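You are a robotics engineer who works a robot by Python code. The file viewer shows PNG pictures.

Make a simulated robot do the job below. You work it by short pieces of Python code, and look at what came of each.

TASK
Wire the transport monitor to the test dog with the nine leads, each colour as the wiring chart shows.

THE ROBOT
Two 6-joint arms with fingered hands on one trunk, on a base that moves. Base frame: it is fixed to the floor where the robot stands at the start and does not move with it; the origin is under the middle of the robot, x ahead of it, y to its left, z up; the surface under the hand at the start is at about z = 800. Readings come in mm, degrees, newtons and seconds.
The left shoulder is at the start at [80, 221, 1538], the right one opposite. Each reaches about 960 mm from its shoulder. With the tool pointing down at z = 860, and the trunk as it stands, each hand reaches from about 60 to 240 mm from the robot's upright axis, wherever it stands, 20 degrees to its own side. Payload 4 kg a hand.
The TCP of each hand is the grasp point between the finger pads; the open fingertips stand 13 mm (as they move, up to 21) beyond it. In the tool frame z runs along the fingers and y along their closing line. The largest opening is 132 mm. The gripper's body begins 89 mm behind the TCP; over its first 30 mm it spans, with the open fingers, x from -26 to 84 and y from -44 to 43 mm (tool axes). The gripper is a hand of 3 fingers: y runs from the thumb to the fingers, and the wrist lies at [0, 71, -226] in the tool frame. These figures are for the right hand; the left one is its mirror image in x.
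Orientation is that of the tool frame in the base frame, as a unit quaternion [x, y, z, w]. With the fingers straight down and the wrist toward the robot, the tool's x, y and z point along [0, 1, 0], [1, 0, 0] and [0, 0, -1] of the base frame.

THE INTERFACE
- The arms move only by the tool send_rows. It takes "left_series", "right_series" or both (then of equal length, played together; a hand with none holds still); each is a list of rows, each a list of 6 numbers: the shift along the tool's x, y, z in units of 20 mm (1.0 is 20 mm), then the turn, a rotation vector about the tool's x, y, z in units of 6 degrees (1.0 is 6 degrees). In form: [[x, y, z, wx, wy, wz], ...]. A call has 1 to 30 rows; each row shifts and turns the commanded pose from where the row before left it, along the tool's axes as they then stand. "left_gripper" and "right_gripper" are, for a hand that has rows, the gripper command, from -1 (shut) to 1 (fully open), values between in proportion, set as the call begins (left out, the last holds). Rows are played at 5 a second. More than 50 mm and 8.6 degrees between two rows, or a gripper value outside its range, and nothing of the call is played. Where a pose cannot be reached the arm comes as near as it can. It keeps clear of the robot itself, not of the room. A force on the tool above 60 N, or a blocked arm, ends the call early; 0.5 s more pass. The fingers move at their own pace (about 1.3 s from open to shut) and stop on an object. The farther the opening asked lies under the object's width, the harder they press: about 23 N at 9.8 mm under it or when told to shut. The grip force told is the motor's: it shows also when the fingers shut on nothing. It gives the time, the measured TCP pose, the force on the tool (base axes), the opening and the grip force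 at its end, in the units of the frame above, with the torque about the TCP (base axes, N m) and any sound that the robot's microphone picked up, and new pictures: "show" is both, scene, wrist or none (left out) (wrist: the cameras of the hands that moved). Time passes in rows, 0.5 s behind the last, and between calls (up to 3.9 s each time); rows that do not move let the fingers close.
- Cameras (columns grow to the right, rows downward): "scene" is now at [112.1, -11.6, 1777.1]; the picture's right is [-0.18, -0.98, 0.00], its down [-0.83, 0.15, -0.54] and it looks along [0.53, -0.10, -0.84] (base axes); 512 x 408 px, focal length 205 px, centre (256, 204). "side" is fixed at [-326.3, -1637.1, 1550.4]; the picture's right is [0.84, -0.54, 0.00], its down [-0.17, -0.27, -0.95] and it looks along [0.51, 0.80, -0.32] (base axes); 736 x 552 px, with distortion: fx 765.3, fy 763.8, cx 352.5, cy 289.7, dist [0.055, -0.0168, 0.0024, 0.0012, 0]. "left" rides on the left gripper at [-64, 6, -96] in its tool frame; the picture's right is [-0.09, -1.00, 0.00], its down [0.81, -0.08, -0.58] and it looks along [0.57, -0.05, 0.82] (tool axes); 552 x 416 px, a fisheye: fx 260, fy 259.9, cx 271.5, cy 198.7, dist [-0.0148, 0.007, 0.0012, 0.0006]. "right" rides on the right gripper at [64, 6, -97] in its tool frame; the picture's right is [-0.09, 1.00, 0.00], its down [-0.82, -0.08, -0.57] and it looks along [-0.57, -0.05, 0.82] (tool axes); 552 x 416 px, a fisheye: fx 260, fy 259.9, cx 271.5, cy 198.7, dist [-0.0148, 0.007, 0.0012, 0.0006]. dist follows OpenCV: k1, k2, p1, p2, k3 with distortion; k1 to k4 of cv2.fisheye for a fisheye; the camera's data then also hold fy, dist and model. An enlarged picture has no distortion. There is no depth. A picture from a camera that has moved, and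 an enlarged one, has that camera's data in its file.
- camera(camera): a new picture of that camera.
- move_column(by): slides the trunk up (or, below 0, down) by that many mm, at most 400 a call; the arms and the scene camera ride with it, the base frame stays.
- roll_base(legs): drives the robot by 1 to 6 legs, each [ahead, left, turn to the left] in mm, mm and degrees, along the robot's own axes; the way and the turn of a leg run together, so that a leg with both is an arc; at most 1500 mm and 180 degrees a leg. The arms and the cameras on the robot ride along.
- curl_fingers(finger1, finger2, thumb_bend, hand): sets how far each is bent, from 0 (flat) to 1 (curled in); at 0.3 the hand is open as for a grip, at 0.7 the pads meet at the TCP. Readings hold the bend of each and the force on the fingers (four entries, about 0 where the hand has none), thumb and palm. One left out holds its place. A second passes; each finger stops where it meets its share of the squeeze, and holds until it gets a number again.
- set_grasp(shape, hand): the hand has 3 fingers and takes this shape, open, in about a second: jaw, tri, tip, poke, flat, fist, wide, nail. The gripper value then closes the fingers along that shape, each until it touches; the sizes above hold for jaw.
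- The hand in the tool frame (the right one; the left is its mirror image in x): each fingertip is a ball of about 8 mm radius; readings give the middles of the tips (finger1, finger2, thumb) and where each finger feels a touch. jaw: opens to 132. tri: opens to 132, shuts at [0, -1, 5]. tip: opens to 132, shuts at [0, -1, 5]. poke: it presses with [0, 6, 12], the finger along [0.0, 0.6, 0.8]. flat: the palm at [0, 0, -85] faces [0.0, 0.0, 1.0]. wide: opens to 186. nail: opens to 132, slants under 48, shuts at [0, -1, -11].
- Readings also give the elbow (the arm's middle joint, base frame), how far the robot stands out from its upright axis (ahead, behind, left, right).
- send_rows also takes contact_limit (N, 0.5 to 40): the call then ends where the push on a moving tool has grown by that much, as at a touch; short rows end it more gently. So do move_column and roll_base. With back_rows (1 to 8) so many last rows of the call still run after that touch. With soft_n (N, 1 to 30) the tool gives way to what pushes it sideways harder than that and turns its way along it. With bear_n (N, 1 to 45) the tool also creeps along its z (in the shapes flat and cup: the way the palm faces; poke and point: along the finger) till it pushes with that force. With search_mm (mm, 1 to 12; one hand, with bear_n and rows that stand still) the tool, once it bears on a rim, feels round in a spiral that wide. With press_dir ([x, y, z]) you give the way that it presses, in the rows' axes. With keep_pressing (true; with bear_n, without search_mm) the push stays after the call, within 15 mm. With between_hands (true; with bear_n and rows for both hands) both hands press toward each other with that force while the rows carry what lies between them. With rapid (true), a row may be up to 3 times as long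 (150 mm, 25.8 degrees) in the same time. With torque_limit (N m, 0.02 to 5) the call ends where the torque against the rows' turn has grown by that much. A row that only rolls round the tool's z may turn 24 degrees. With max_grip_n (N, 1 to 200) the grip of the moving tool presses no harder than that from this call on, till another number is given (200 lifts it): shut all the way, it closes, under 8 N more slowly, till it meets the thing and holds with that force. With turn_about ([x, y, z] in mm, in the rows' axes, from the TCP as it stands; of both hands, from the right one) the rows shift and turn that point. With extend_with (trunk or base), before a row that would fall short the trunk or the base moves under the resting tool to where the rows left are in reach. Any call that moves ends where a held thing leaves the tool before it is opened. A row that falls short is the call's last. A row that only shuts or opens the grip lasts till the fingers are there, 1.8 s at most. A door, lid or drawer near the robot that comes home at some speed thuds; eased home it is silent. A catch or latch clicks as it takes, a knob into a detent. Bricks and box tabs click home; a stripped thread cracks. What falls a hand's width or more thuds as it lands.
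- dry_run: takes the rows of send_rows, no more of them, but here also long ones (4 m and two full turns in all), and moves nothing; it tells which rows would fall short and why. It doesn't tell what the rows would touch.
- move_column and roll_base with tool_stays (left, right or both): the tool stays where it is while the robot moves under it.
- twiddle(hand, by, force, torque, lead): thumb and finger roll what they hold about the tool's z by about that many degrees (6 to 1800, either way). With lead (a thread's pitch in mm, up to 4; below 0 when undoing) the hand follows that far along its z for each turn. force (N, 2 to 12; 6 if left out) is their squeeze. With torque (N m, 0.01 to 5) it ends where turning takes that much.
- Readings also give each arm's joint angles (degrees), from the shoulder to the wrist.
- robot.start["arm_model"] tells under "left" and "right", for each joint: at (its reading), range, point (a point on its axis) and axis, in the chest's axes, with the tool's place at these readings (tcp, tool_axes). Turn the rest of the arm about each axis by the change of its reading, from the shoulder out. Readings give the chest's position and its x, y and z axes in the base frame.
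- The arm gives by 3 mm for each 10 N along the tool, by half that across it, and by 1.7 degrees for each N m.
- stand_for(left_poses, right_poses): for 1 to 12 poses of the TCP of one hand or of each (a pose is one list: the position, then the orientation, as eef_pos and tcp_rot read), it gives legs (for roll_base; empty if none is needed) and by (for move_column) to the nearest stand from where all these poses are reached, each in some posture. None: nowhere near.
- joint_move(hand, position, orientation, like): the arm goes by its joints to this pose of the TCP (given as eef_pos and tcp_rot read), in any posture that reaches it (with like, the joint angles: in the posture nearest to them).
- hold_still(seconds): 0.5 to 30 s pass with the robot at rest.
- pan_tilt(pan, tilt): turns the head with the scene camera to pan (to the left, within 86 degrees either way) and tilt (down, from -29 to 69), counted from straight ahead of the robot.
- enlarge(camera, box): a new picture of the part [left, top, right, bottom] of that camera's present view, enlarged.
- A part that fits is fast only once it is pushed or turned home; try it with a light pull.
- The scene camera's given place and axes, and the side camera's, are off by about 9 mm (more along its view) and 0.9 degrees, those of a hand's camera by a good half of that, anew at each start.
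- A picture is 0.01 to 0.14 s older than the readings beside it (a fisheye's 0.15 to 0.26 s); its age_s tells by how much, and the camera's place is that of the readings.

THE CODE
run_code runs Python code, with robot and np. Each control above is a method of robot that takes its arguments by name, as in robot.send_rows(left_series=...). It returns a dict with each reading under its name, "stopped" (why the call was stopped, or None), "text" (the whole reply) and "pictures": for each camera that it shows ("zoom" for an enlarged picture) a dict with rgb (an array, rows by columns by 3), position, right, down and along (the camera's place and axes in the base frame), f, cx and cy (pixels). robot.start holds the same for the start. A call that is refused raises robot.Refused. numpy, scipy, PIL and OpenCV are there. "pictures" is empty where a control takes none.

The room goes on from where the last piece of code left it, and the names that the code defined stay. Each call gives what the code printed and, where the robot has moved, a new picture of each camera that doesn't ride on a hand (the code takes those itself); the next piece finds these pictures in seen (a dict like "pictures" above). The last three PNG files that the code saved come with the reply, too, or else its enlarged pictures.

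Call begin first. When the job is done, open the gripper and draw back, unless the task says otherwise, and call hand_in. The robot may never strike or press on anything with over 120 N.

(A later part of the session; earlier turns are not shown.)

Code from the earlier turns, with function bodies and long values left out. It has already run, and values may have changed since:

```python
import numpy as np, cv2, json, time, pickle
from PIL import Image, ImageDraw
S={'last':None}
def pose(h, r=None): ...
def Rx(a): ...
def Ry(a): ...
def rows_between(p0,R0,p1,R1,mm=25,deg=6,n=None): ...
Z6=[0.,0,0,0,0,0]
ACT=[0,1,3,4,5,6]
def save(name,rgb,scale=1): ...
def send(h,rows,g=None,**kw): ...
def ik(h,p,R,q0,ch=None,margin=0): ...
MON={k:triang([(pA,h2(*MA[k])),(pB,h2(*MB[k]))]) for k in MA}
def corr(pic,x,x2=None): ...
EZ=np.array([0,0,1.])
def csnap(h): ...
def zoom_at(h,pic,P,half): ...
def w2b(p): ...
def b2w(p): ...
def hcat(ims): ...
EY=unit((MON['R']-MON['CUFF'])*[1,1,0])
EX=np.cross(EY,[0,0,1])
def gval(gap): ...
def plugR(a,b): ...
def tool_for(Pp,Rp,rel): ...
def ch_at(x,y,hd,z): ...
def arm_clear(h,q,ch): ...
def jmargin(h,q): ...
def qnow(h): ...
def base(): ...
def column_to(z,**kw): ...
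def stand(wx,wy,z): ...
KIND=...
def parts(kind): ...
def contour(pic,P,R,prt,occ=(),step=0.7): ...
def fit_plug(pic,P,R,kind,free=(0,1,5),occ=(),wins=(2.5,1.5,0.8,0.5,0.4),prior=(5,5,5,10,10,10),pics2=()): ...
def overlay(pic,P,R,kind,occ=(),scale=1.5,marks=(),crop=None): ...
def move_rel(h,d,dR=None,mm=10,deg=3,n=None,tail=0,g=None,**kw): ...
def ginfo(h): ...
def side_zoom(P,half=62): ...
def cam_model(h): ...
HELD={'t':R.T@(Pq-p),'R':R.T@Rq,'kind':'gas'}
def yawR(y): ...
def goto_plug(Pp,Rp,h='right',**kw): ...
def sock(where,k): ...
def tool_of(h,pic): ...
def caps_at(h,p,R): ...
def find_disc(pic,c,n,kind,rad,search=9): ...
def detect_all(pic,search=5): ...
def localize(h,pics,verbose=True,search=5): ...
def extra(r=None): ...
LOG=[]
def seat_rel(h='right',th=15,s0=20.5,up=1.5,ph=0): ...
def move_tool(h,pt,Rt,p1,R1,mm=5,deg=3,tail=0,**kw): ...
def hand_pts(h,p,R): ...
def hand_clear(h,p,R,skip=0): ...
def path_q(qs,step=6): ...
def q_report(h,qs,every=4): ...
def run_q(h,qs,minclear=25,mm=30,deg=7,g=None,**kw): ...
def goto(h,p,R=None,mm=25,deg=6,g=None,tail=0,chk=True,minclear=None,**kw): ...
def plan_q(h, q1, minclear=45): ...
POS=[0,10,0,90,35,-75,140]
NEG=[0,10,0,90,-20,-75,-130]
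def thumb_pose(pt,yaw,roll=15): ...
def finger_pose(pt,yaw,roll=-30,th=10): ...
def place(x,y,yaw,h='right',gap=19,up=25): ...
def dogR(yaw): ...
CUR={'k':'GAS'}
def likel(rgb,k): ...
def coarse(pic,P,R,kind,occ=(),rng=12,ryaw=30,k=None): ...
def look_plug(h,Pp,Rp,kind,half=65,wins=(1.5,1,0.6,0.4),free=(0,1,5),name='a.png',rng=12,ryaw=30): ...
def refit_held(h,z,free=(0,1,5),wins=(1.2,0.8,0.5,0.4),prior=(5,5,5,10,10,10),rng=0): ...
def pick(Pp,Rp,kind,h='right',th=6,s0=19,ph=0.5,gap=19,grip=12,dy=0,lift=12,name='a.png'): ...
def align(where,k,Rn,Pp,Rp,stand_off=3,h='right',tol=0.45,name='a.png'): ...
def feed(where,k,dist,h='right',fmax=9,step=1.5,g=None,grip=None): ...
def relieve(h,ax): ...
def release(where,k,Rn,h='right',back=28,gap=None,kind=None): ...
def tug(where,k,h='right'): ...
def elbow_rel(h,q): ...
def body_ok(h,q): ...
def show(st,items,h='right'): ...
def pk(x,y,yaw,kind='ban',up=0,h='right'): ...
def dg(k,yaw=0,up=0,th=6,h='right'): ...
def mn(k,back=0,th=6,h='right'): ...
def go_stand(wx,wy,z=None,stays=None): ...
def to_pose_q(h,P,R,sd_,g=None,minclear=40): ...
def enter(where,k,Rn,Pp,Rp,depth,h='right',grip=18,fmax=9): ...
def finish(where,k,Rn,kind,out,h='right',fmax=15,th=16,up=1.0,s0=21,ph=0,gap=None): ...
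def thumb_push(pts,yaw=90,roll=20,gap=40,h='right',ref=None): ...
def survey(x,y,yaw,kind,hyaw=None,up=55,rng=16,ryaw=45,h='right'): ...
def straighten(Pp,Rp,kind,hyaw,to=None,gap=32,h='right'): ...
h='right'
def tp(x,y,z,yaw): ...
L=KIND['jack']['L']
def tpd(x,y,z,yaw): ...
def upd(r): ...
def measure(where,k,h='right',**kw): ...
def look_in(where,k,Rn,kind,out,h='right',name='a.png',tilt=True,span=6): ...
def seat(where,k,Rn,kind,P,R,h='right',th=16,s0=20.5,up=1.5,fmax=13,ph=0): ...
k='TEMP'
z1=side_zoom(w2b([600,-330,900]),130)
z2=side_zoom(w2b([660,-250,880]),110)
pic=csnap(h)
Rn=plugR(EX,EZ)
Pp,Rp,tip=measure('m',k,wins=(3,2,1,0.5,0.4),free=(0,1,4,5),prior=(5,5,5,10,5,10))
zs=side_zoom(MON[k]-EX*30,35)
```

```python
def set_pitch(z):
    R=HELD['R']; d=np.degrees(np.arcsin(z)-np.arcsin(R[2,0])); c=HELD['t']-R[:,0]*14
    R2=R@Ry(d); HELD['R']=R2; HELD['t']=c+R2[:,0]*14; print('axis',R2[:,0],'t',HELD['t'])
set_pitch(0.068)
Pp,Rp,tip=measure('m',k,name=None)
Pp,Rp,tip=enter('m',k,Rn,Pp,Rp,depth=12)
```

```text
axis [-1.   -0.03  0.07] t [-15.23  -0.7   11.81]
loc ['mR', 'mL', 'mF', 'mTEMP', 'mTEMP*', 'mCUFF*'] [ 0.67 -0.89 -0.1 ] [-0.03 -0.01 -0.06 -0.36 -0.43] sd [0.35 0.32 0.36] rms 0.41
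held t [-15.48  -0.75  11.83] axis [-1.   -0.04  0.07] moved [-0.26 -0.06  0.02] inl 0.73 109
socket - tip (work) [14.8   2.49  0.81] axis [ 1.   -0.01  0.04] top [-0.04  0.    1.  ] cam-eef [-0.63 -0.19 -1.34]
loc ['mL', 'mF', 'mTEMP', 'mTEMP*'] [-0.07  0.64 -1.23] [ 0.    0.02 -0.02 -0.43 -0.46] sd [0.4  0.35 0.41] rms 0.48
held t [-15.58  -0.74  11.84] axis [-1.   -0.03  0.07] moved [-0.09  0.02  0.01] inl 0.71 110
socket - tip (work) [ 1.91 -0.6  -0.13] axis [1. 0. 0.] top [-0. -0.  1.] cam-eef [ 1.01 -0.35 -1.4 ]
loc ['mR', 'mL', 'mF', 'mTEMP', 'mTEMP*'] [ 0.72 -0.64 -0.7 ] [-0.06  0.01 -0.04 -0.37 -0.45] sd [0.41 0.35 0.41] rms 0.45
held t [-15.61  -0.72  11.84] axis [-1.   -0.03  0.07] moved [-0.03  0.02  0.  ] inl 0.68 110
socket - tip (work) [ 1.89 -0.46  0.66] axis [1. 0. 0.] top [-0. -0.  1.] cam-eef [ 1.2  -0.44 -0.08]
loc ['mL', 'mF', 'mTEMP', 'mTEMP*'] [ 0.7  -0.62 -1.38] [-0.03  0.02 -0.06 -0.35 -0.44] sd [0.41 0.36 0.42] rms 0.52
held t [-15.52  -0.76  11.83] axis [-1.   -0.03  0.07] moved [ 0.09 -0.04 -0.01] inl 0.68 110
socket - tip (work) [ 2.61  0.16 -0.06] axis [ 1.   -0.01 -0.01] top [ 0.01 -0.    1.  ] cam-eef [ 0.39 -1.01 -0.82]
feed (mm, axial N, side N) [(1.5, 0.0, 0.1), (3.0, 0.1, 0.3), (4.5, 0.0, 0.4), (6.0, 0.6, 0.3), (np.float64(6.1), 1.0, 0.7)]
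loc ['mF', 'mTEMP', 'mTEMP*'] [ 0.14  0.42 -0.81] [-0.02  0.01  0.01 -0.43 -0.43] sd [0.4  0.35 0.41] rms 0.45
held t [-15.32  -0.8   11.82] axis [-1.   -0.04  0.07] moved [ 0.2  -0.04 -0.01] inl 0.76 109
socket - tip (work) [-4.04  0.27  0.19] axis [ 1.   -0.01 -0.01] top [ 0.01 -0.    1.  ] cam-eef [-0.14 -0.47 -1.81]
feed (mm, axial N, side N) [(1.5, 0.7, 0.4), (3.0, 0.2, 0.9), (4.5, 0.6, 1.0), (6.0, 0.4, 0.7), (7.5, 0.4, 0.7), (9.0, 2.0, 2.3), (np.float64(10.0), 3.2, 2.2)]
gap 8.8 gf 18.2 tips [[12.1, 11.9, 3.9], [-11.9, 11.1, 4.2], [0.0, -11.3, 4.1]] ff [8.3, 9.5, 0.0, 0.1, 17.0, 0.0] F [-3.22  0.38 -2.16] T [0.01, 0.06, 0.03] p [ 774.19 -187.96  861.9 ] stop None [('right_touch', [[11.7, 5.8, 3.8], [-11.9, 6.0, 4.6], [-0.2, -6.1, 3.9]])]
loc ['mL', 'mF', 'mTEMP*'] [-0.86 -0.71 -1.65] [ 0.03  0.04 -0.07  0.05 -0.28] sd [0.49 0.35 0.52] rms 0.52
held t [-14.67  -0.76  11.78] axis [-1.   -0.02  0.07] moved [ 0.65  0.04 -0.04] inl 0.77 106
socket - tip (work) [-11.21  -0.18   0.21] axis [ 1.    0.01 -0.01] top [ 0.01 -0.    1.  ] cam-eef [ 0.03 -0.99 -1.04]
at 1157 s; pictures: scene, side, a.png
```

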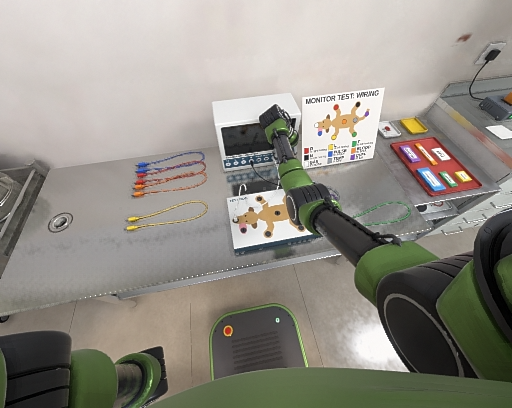

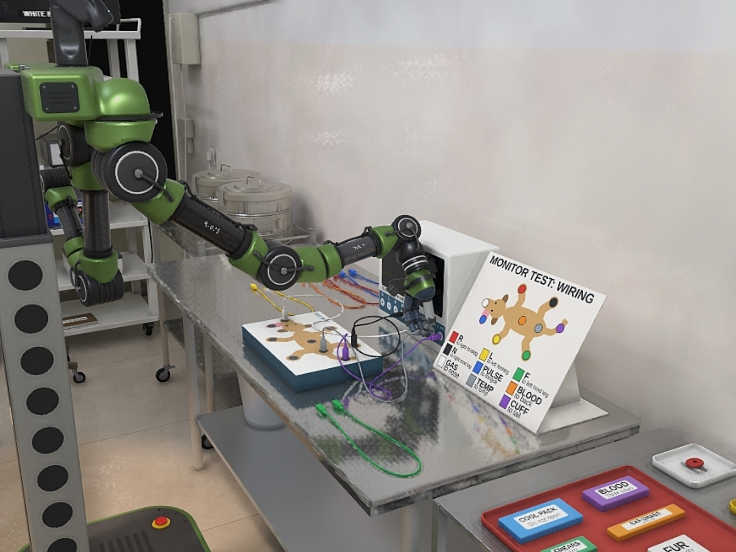

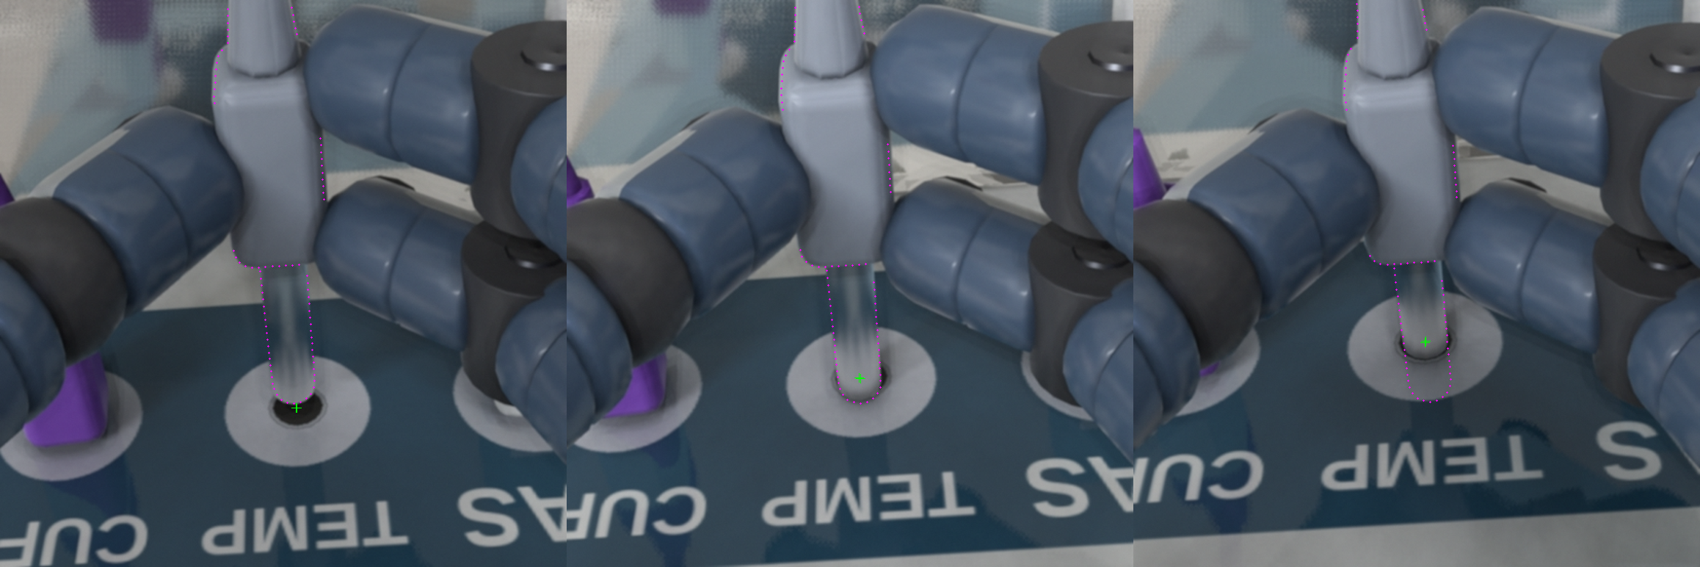

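```python
out=finish('m',k,Rn,'jack',out=20,fmax=15,up=2.5,gap=15.5)
```

```text
loc ['mL', 'mF', 'mTEMP*'] [-0.38 -0.69 -0.93] [ 0.02  0.03 -0.08  0.08 -0.34] sd [0.51 0.39 0.58] rms 0.39
stands off 24.92 side 0.47 roll/pitch/yaw [ 7.61  7.09 -2.33] inl 0.83
loc ['mL', 'mF', 'mTEMP*'] [ 0.56 -0.73 -0.3 ] [ 0.03 -0.01 -0.09  0.08 -0.42] sd [0.59 0.38 0.51] rms 0.4
gap 17.4 gf 0.0 tips [[11.7, 17.4, 5.2], [-11.9, 17.5, 6.5], [0.0, -18.2, 4.0]] ff [0.1, 0.0, 0.0, 0.0, 0.0, 0.1] F [-0.16 -0.17 -0.02] T [0.02, 0.0, 0.0] p [ 760.8  -189.84  858.6 ] stop None []
gap 2.1 gf 13.8 tips [[12.3, 1.9, 3.2], [-11.8, 6.8, 4.7], [0.3, -6.9, 1.9]] ff [0.0, 7.2, 0.1, 0.0, 6.5, 0.0] F [-0.48  0.15  1.46] T [0.05, -0.02, 0.01] p [ 760.54 -189.16  861.2 ] stop None [('right_touch', [None, [-9.0, 5.5, 13.7], [-2.8, -6.4, 10.9]])]
feed (mm, axial N, side N) [(1.5, 4.2, 3.4), (3.0, 6.3, 4.0), (4.5, 7.6, 4.5), (6.0, 10.0, 4.5), (7.5, 13.3, 4.5), (9.0, 15.8, 4.8)]
gap 2.9 gf 20.2 tips [[11.6, 1.3, 2.4], [-11.9, 7.9, 5.4], [0.3, -5.6, 1.2]] ff [11.3, 12.9, 0.0, 0.0, 15.2, 0.0] F [-15.76   0.78   4.72] T [0.02, 0.12, 0.05] p [ 763.25 -189.13  859.2 ] stop None [('right_touch', [[6.3, -1.4, 6.1], [-8.7, 6.8, 13.4], [1.3, -4.7, 7.9]])]
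loc ['mR', 'mL', 'mF', 'mTEMP', 'mTEMP*'] [ 0.09 -0.2  -1.62] [-0.02  0.03 -0.04 -0.41 -0.51] sd [0.46 0.38 0.45] rms 0.5
stands off 2.46 side -0.34 roll/pitch/yaw [24.11  0.   -1.42] inl 0.37
sounds []
at 1182 s; pictures: scene, side, a.png
```

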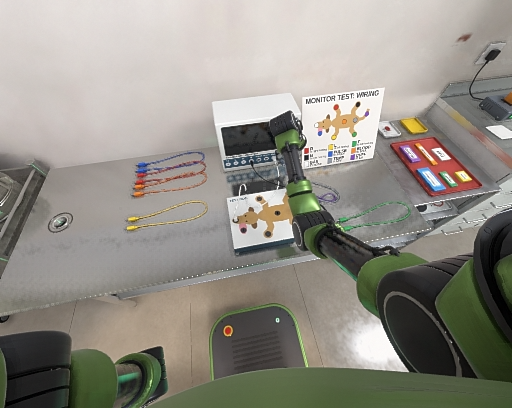

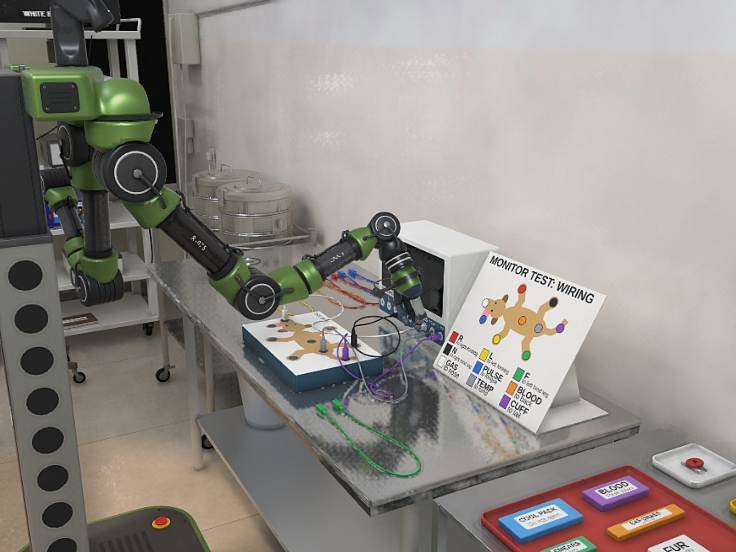

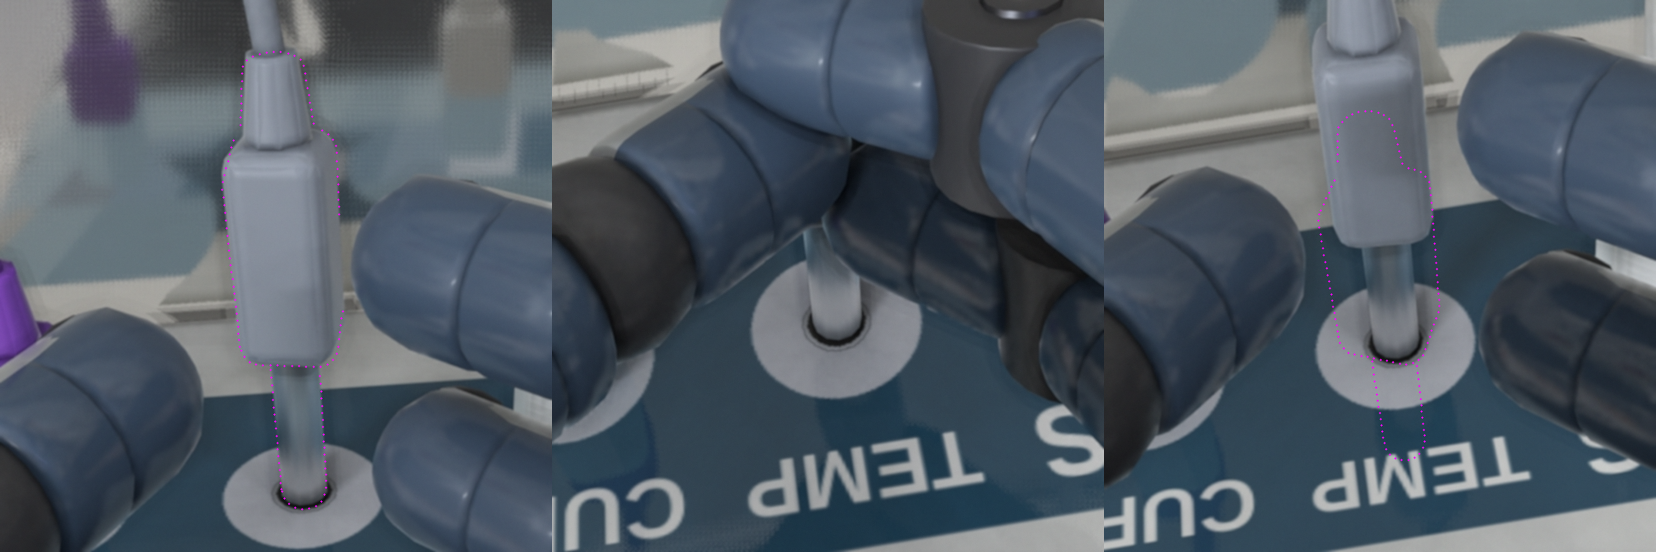

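```python
P,R,out=look_in('m',k,Rn,'jack',20,h,name=None,tilt=False); im0=S['im']
zs=side_zoom(MON[k]-EX*30,35)
hcat([im0,Image.fromarray(zs['rgb']).resize((956,717),Image.LANCZOS)]).save('a.png')
print(seat_rel(h,16,21,2.5,0)[0],seat_rel(h,16,21,1,0)[0])
```

```text
loc ['mR', 'mL', 'mF', 'mTEMP', 'mTEMP*'] [ 0.07 -0.23 -1.67] [-0.01  0.04 -0.05 -0.45 -0.57] sd [0.46 0.38 0.45] rms 0.53
stands off 25.11 side 1.0 roll/pitch/yaw [ 2.55  0.   -1.61] inl 0.86
[-22.19  -0.3    6.15] [-22.19  -0.3    4.65]
at 1182 s; pictures: a.png
```

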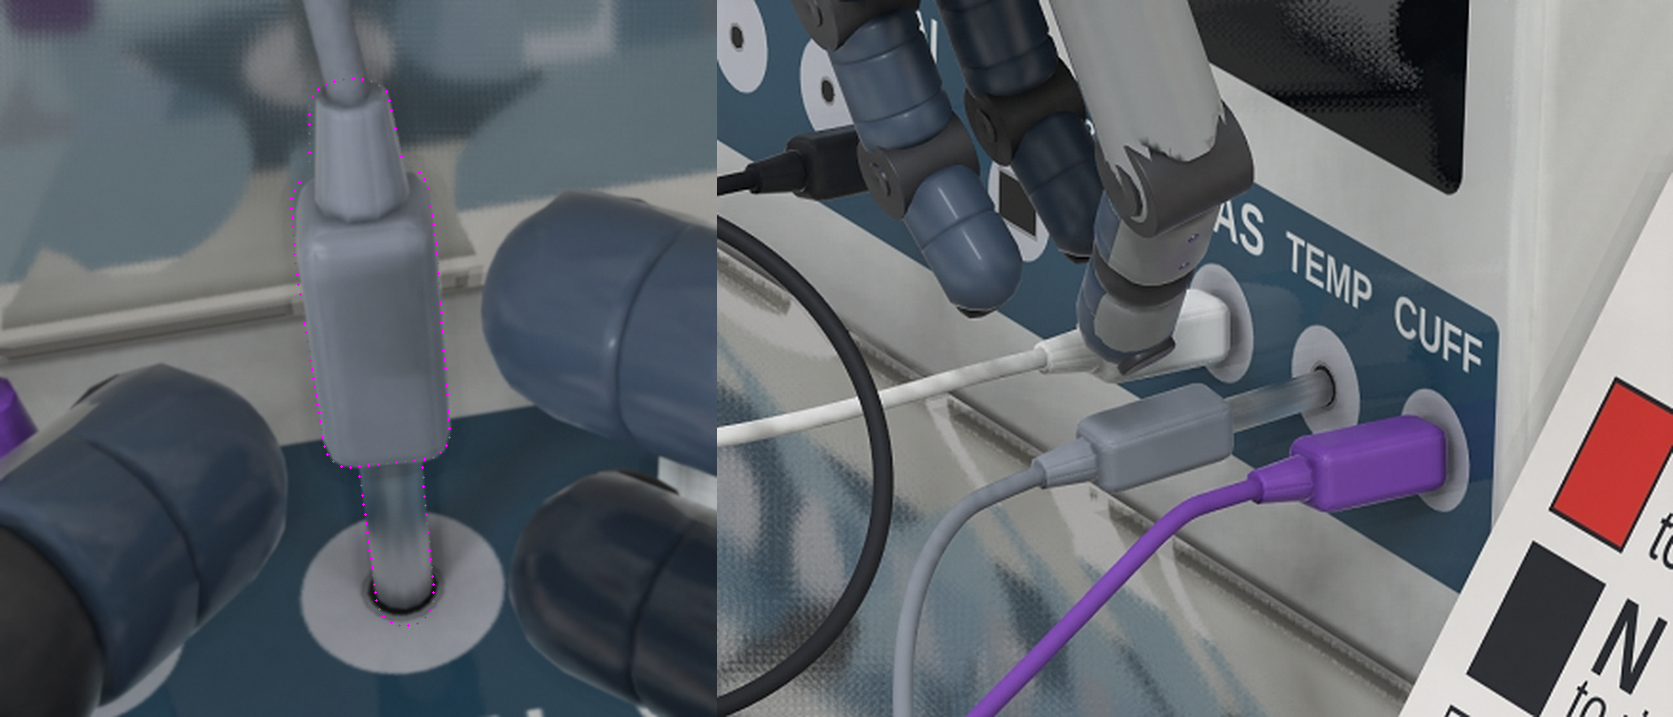

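```python
def look_in(where,k,Rn,kind,out,h='right',name='a.png',tilt=True,span=4,droops=None):
    Sx,ax=sock(where,k); pic=csnap(h); z=zoom_at(h,pic,Sx-ax*(out+12),54); x=localize(h,[pic,z]); z=corr(z,np.zeros(6),x)
    pt,Rt=tool_of(h,z); oc=caps_at(h,pt,Rt); lk=likel(z['rgb'],CUR['k']); cand=[]
    def trial(ro,dr):
        best=(-9,out); Rr=Rn@Ry(dr)@Rx(ro)
        for o_ in np.arange(max(-1,out-span),out+span+.1,1.0):
            c,sc=contour(z,Sx-Rr[:,0]*o_,Rr,parts(kind),oc,1.0); c=[a for a in c if a[0]!=1]
            U=np.array([a[2] for a in c]);N=np.array([a[3] for a in c]); smp=lambda t: cv2.remap(lk,(U[:,:1]+N[:,:1]*t*sc).astype(np.float32),(U[:,1:]+N[:,1:]*t*sc).astype(np.float32),cv2.INTER_LINEAR)
            s=float(np.mean(smp(-0.8)-smp(0.8)))
            if s>best[0]: best=(s,o_)
        P,R,o=fit_plug(z,Sx-Rr[:,0]*best[1],Rr,kind,free=(0,1,3,5),occ=oc,wins=(1.5,1,0.5,0.4),prior=(3,0.5,1,8,3,5))
        return (o['inl'],ro+o['x'][3],dr,P,R,o)
    if droops is None: droops=[0] if not tilt else ([-3,0,-6] if where=='m' else [0])
    cand=[trial(ro,droops[0]) for ro in ([0] if kind.startswith('rect') else [0,-14,14,-28,28,45])]
    b=max(cand,key=lambda c:c[0]); ro=(b[1]+45)%90-45
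    cand=[trial(ro,d) for d in droops]; print([(c[2],round(c[0],2),round(float((Sx-c[3])@ax),1)) for c in cand])
    _,ro,dr,P,R,o=max(cand,key=lambda c:c[0]-0.02*abs(c[2]-droops[0]))
    outm=float((Sx-P)@ax); print('stands off',round(outm,2),'side',round(o['x'][1],2),'roll',round(ro),'droop',dr,'yaw',round(o['x'][5],1),'inl',round(o['inl'],2))
    S['z']=z; S['im']=overlay(z,P,R,kind,oc,scale=1.3); S['pic']=pic; S['roll']=ro
    if name: hcat([S['im'],Image.fromarray(pic['rgb']).resize((951,717),Image.LANCZOS)]).save(name)
    return P,R,outm
def seat(where,k,Rn,kind,P,R,h='right',th=16,s0=20.5,up=1.5,fmax=13,ph=0,gap=None):
    Sx,ax=sock(where,k); rel=seat_rel(h,th,s0,up,ph); out=(Sx-P)@ax
    Rg=plugR(ax,R[:,2]); Pg=P-R[:,0]*18+ax*18          # straight, through the body's middle
    ro=np.degrees(np.arctan2(-Rg[:,2]@Rn[:,1],Rg[:,2]@Rn[:,2])); ro=(ro+45)%90-45; Rg=Rn@Rx(np.clip(ro,-6,6))
    w=KIND[kind]['w']; g=gval(gap or w+6+(3 if abs(ro)>18 else 0))
    P1,R1=tool_for(Pg,Rg,rel); pt,Rt=tool_of(h,S['z'])
    send(h,rows_between(pt,Rt,P1+Rg[:,2]*17-ax*2,R1,5,3)+[Z6]*3,g=g)
    z=zoom_at(h,cam_model(h),P-R[:,0]*12,55); pt,Rt=tool_of(h,z); pic=csnap(h); x=localize(h,[pic,z]); z=corr(z,np.zeros(6),x); pt,Rt=tool_of(h,z)
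    r=move_tool(h,pt,Rt,P1,R1,mm=2,contact_limit=3); st_=r['stopped']; send(h,[Z6]*3); ginfo(h)
    if st_ and np.linalg.norm(pose(h)[0]-P1)>5: raise Exception('blocked on the way to the grip')
    send(h,[Z6]*6,g=-1,max_grip_n=20); ginfo(h)
    if S['last'][h+'_finger_gap']<6:
        save('a.png',zoom_at(h,cam_model(h),P-R[:,0]*12,55)['rgb']); send(h,[Z6]*4,g=g); raise Exception('regrip missed the body')
    e=Sx-Pg; e=e-ax*(e@ax)
    if np.linalg.norm(e)>1: move_rel(h,e*0.9,mm=1,tail=2)
    feed(where,k,out+13,h,fmax=fmax,step=1.5); ginfo(h)
    z=zoom_at(h,cam_model(h),Sx-ax*12,55); S['seatim']=z['rgb']
P,R,out=look_in('m',k,Rn,'jack',21.5,h,name='a.png',droops=[-5,-3,-7,-9])
```

```text
loc ['mR', 'mL', 'mF', 'mTEMP', 'mTEMP*'] [ 0.11 -0.21 -1.63] [-0.01  0.03 -0.05 -0.41 -0.49] sd [0.46 0.38 0.45] rms 0.49
[(-5, 0.77, 22.6), (-3, 0.8, 23.6), (-7, 0.79, 21.7), (-9, 0.78, 20.7)]
stands off 22.61 side 0.89 roll -1 droop -5 yaw -1.7 inl 0.77
at 1182 s; pictures: a.png
```

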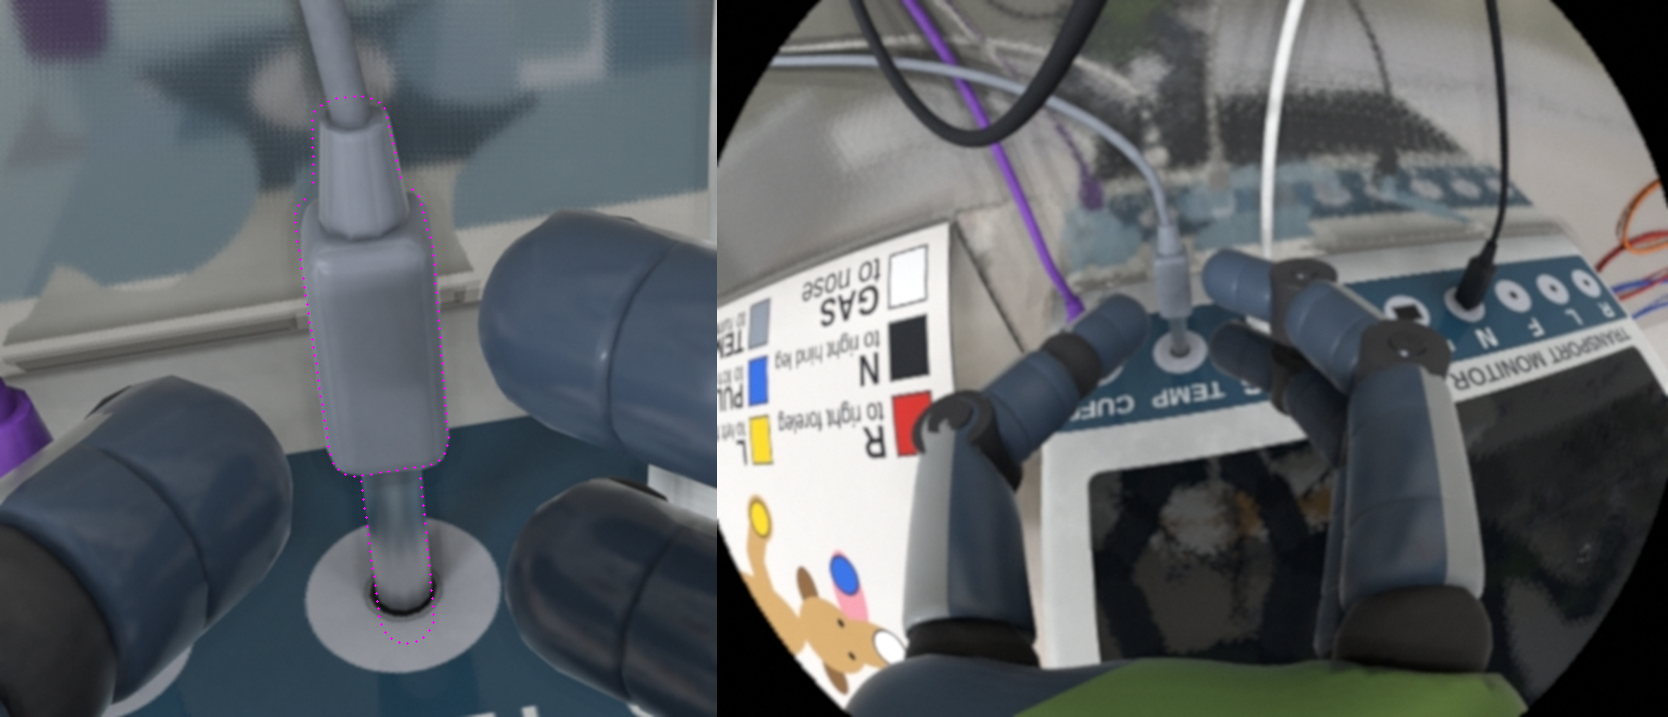

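```python
P,R,out=look_in('m',k,Rn,'jack',21.5,h,name=None,droops=[-6.5]); n0=len(LOG)
seat('m',k,Rn,'jack',P,R,h,th=16,s0=20.5,up=1.5,fmax=15,gap=17)
release('m',k,Rn,h,kind='jack',gap=15)
P,R,out=look_in('m',k,Rn,'jack',0,h,name=None,tilt=False)
zs=side_zoom(MON[k]-EX*30,35)
hcat([S['seatim'],S['im'].resize((552,552)),zs['rgb']]).save('a.png'); print(LOG[n0:])
```

```text
loc ['mR', 'mL', 'mF', 'mTEMP', 'mTEMP*'] [ 0.12 -0.2  -1.63] [-0.02  0.03 -0.04 -0.4  -0.5 ] sd [0.46 0.38 0.45] rms 0.5
[(-6.5, 0.84, 21.9)]
stands off 21.89 side 1.04 roll 6 droop -6.5 yaw -2.1 inl 0.84
loc ['mL', 'mF', 'mTEMP', 'mTEMP*'] [ 0.27 -0.73 -1.82] [-0.02  0.03 -0.06 -0.36 -0.41] sd [0.45 0.36 0.42] rms 0.56
gap 15.1 gf 0.1 tips [[11.9, 16.4, 5.7], [-11.9, 17.0, 6.0], [0.6, -17.7, 5.0]] ff [0.0, 0.7, 0.1, 0.0, 0.1, 0.0] F [-0.37 -0.26  0.49] T [0.0, -0.02, 0.0] p [ 764.2  -188.54  853.2 ] stop None [('right_touch', [None, [-15.4, 29.2, 3.1], None])]
gap 7.0 gf 20.0 tips [[11.8, 10.9, 5.0], [-12.4, 12.7, 4.9], [0.3, -11.0, 2.5]] ff [9.3, 9.5, 0.1, 0.1, 18.8, 0.0] F [-0.19 -0.05  0.08] T [-0.01, 0.01, 0.0] p [ 764.38 -188.32  853.  ] stop None [('right_touch', [[8.1, 6.3, 4.9], [-11.0, 6.8, 4.0], [0.2, -5.2, 3.9]])]
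NOTE ['heard: snap']
feed (mm, axial N, side N) [(1.5, 1.1, 2.4), (3.0, 1.5, 2.3), (4.5, 3.1, 2.2), (6.0, 4.2, 2.1), (7.5, 3.3, 2.3), (9.0, 4.0, 2.6), (10.5, 3.6, 2.3), (12.0, 6.4, 2.3), (13.5, 8.1, 1.9), (15.0, 10.2, 1.4), (16.5, 10.4, 1.5), (18.0, 10.7, 1.6), (19.5, 9.0, 0.9), (21.0, 9.2, 1.7), (22.5, 9.9, 1.3), (24.0, 10.3, 1.0), (25.5, 10.0, 1.6), (27.0, 9.5, 1.2), (28.5, 13.7, 0.8), (30.0, 16.9, 1.5)]
gap 7.3 gf 19.8 tips [[12.4, 11.2, 5.2], [-12.4, 12.7, 4.9], [0.3, -11.0, 2.5]] ff [16.3, 10.9, 0.0, 0.0, 19.9, 0.0] F [-16.9    1.51   0.32] T [0.02, 0.13, 0.19] p [ 787.57 -190.6   855.9 ] stop None [('right_touch', [[8.4, 7.1, 4.3], [-11.4, 7.8, 4.8], [0.1, -5.1, 3.7]])]
loc ['mL', 'mF', 'mPULSE', 'mTEMP*'] [ 0.04  0.66 -0.74] [ 0.04  0.01 -0.09  0.01 -0.56] sd [0.52 0.34 0.52] rms 0.46
[(0, 0.66, 0.2)]
stands off 0.23 side -0.05 roll -7 droop 0 yaw -1.4 inl 0.66
[(1208.6, ['heard: snap'])]
at 1219 s; pictures: scene, side, a.png
```

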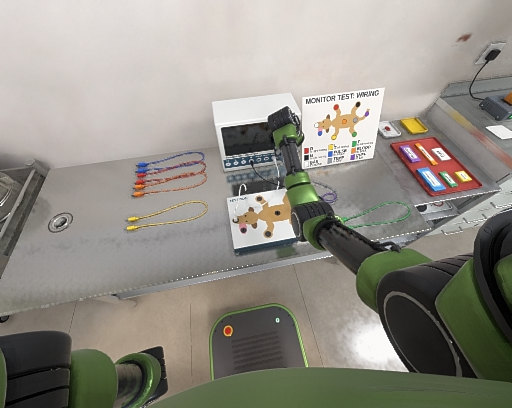

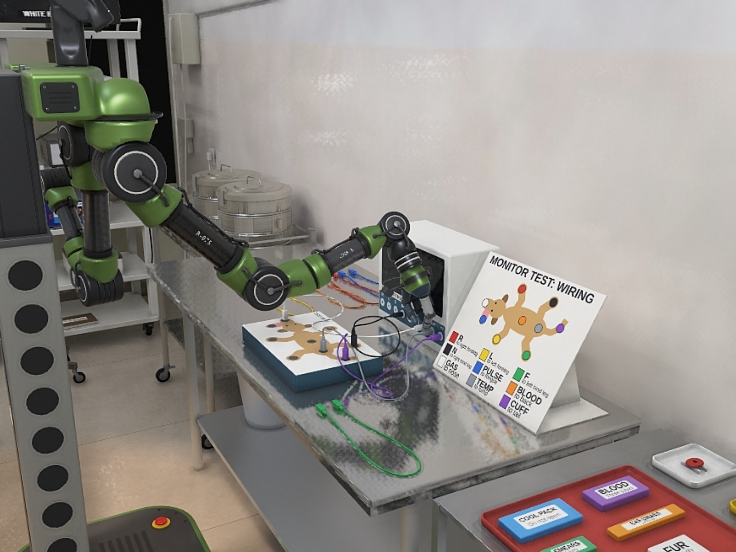

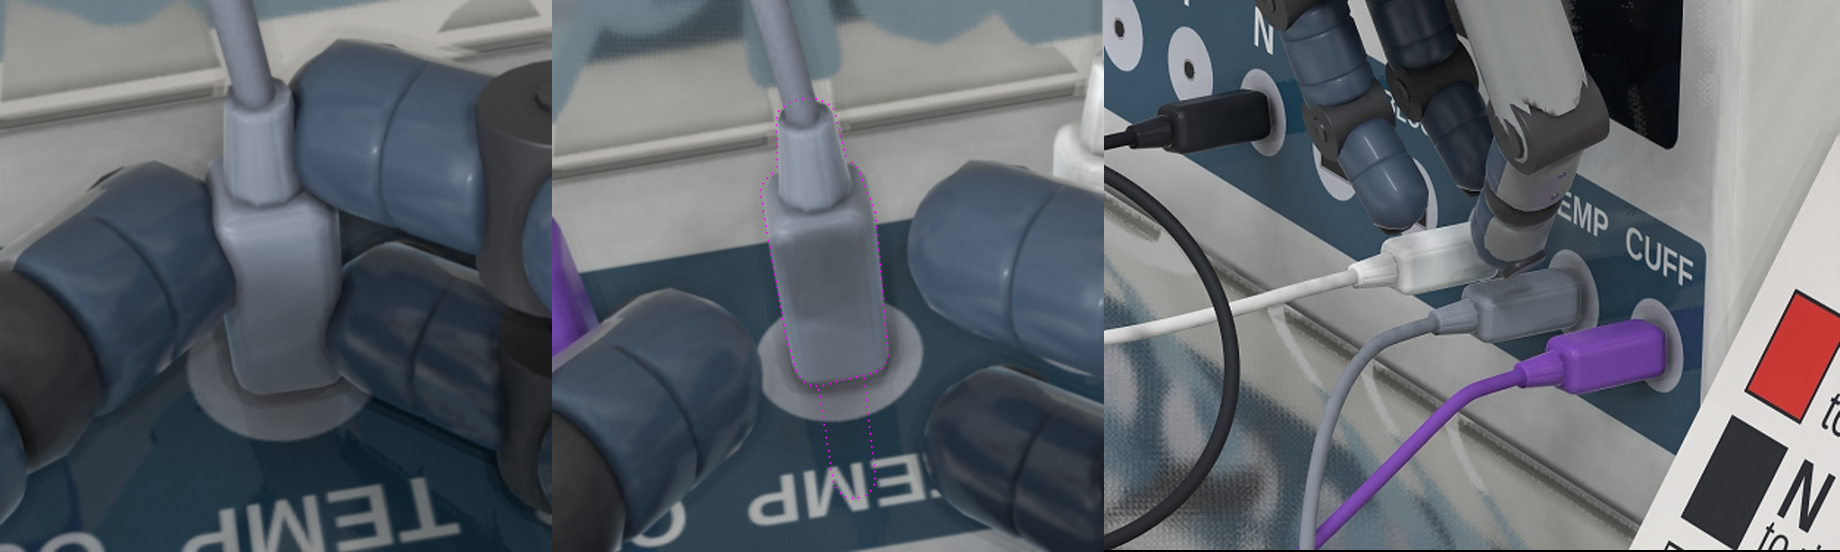

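```python
move_rel(h,EZ*40-EX*15,mm=10)
P,R=pk(700,-170,10,up=185); goto(h,P,R,g=gval(24))
def best_stands(poses,sd_,xs=(40,),ys=range(300,1051,50),zs=(1200,1250,1300),hds=(0,),top=4):
    res=[]
    for x in xs:
        for y in ys:
            for z in zs:
                for hd in hds:
                    st=stand(x,y,z); ch=ch_at(st[0],st[1],st[2]+hd,z); m=1e9; cl=1e9; qq=None
                    for P,R in poses:
                        q,e=ik(h,P,R,sd_,ch)
                        if e>1: m=-99;break
                        m=min(m,jmargin(h,q)); cl=min(cl,arm_clear(h,q,ch)); qq=q if qq is None else qq
                    if m>-99: res.append((round(m),round(cl),x,y,z,hd,np.round(qq[ACT])))
    res.sort(key=lambda r:-r[0])
    for r in res[:top]: print('   ',r)
    if not res: print('    none')
for nm,x,y in [('orange A',751,478),('red A',819,477),('blue A',885,478)]:
    for fam,sd_ in (('NEG',NEG),('POS',POS)):
        print(nm,fam); best_stands([pk(x,y,90),pk(x,y,90,up=50)],sd_,xs=(50,),top=2)
```

```text
orange A NEG
    (26, 131, 50, 300, 1200, 0, array([ -33.,   52.,   51.,  -17.,  -67., -143.]))
    (23, 144, 50, 350, 1250, 0, array([ -29.,   45.,   56.,  -15.,  -64., -147.]))
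orange A POS
    (22, 165, 50, 1000, 1250, 0, array([ 32.,  49.,  48.,  26., -67., 147.]))
    (19, 184, 50, 950, 1300, 0, array([ 28.,  43.,  51.,  24., -62., 149.]))
red A NEG
    (17, 151, 50, 400, 1200, 0, array([ -22.,   55.,   44.,  -11.,  -61., -154.]))
    (13, 171, 50, 450, 1250, 0, array([ -18.,   50.,   46.,   -8.,  -57., -157.]))
red A POS
    (13, 182, 50, 900, 1250, 0, array([ 21.,  54.,  39.,  21., -59., 155.]))
    (11, 182, 50, 850, 1300, 0, array([ 17.,  50.,  38.,  19., -53., 158.]))
blue A NEG
    (1, 116, 50, 550, 1200, 0, array([  -9.,   64.,   26.,   -1.,  -51., -168.]))
blue A POS
    (-13, 117, 50, 800, 1200, 0, array([ 12.,  71.,  12.,  17., -46., 163.]))
at 1222 s; pictures: scene, side
```

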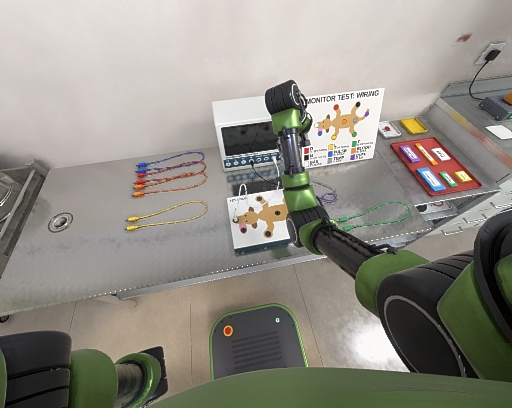

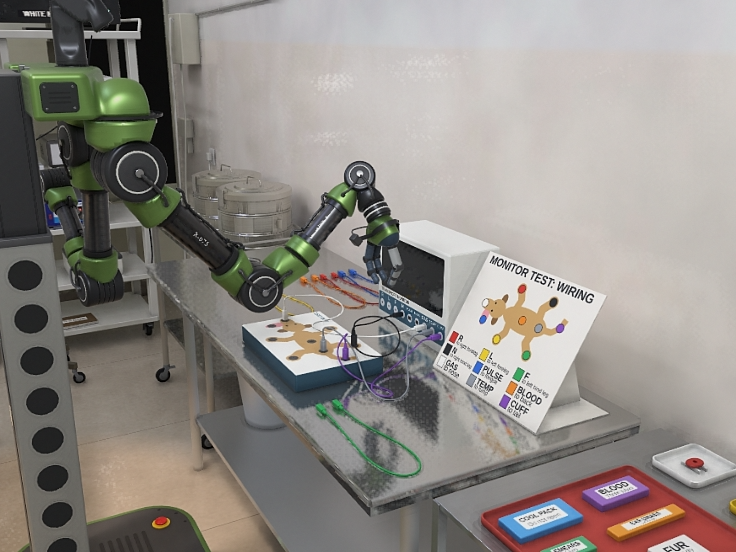

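```python
def bw(): return b2w([*base()[:2],0])
def to_POS(g=24):
    column_to(1340); b=bw(); P,R=pk(b[0]+520,b[1]-412,90,'jack',up=200); to_pose_q(h,P,R,POS,g=gval(g))
def to_NEG(g=24):
    b=bw(); P,R=pk(b[0]+500,b[1]+50,85,'jack',up=210); to_pose_q(h,P,R,NEG,g=gval(g))
column_to(1340); go_stand(-10,230); to_POS()
go_stand(0,900); go_stand(45,970)
P,R=pk(700,500,90,'rect',up=120); goto(h,P,R); column_to(1260,tool_stays='right')
CUR['k']='BLOOD'; k='BLOOD'
Pp,Rp=survey(751,478,90,'rect',up=45,rng=10,ryaw=12)
print(qnow(h))
```

```text
chest [50.0, 65.1, 1340.7] None
base [7.6, 225.4, -5.4] None
plan clear 80
q [  31.3   23.7    0.   114.3   24.3 -103.8  163.8] min clear 80
base [80.3, 899.9, -5.3] None
base [126.8, 963.6, -5.5] None
chest [131.4, 960.9, 1260.1] None
plug [752.99 476.61 807.25] yaw 90.5 score 0.78 inl 0.82 184 cam-eef [-0.18  1.14  0.65]
[ 29.8  48.2   0.   56.4  24.1 -72.3 151.4]
at 1252 s; pictures: scene, side, a.png
```

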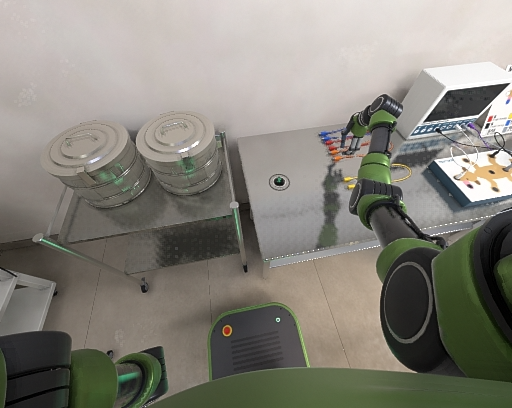

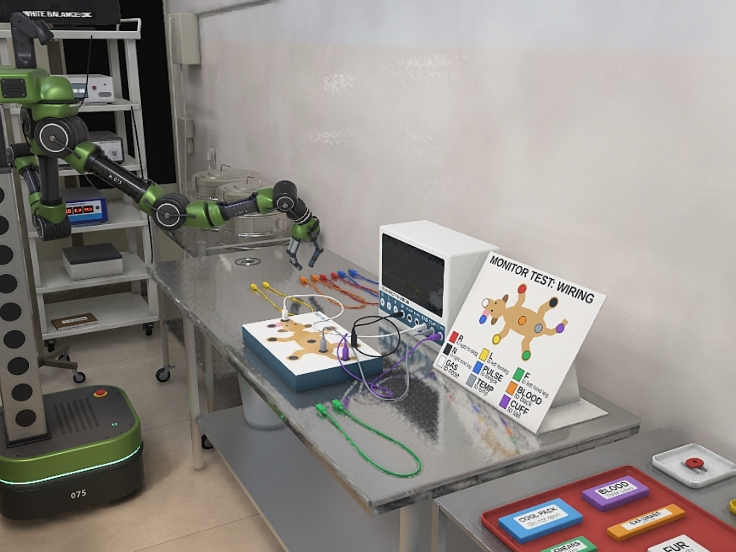

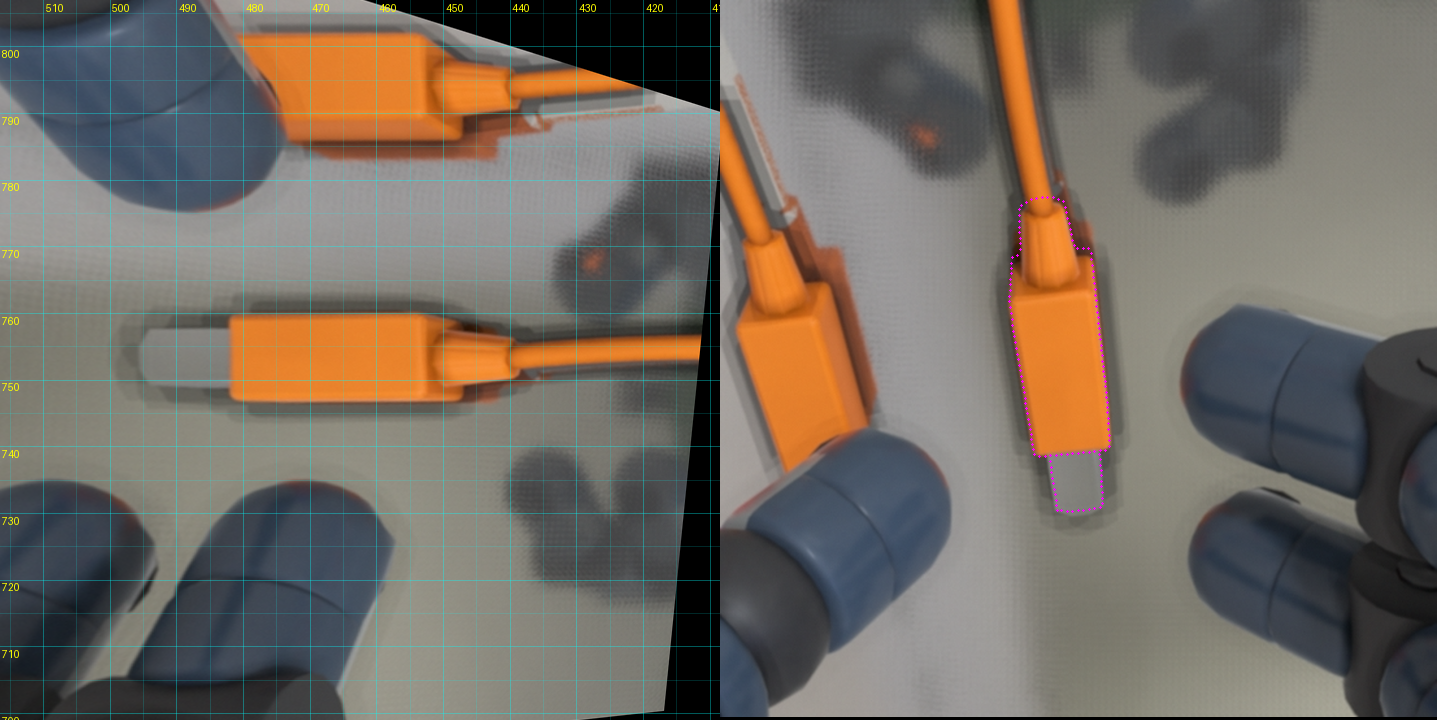

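```python
c=Pp-Rp[:,0]*9
V=[zoom_at(h,cam_model(h),c,46)]
p0,R0=pose(h)
goto(h,p0-EX*115+EY*35-EZ*15,R0,tail=3); V.append(zoom_at(h,cam_model(h),c,46))
goto(h,p0-EX*110+EY*110-EZ*15,R0,tail=3); V.append(zoom_at(h,cam_model(h),c,46))
hcat([overlay(v,Pp,Rp,'rect',scale=1.15) for v in V]).save('a.png')
hcat([Image.fromarray(v['rgb']).resize((950,950),Image.LANCZOS) for v in V[1:]]).save('b.png')
print([b2w(v['position']) for v in V])
```

```text
[array([743.64, 372.17, 957.76]), array([629.51, 406.09, 941.96]), array([631.7 , 482.57, 940.76])]
at 1256 s; pictures: scene, side, a.png, b.png
```

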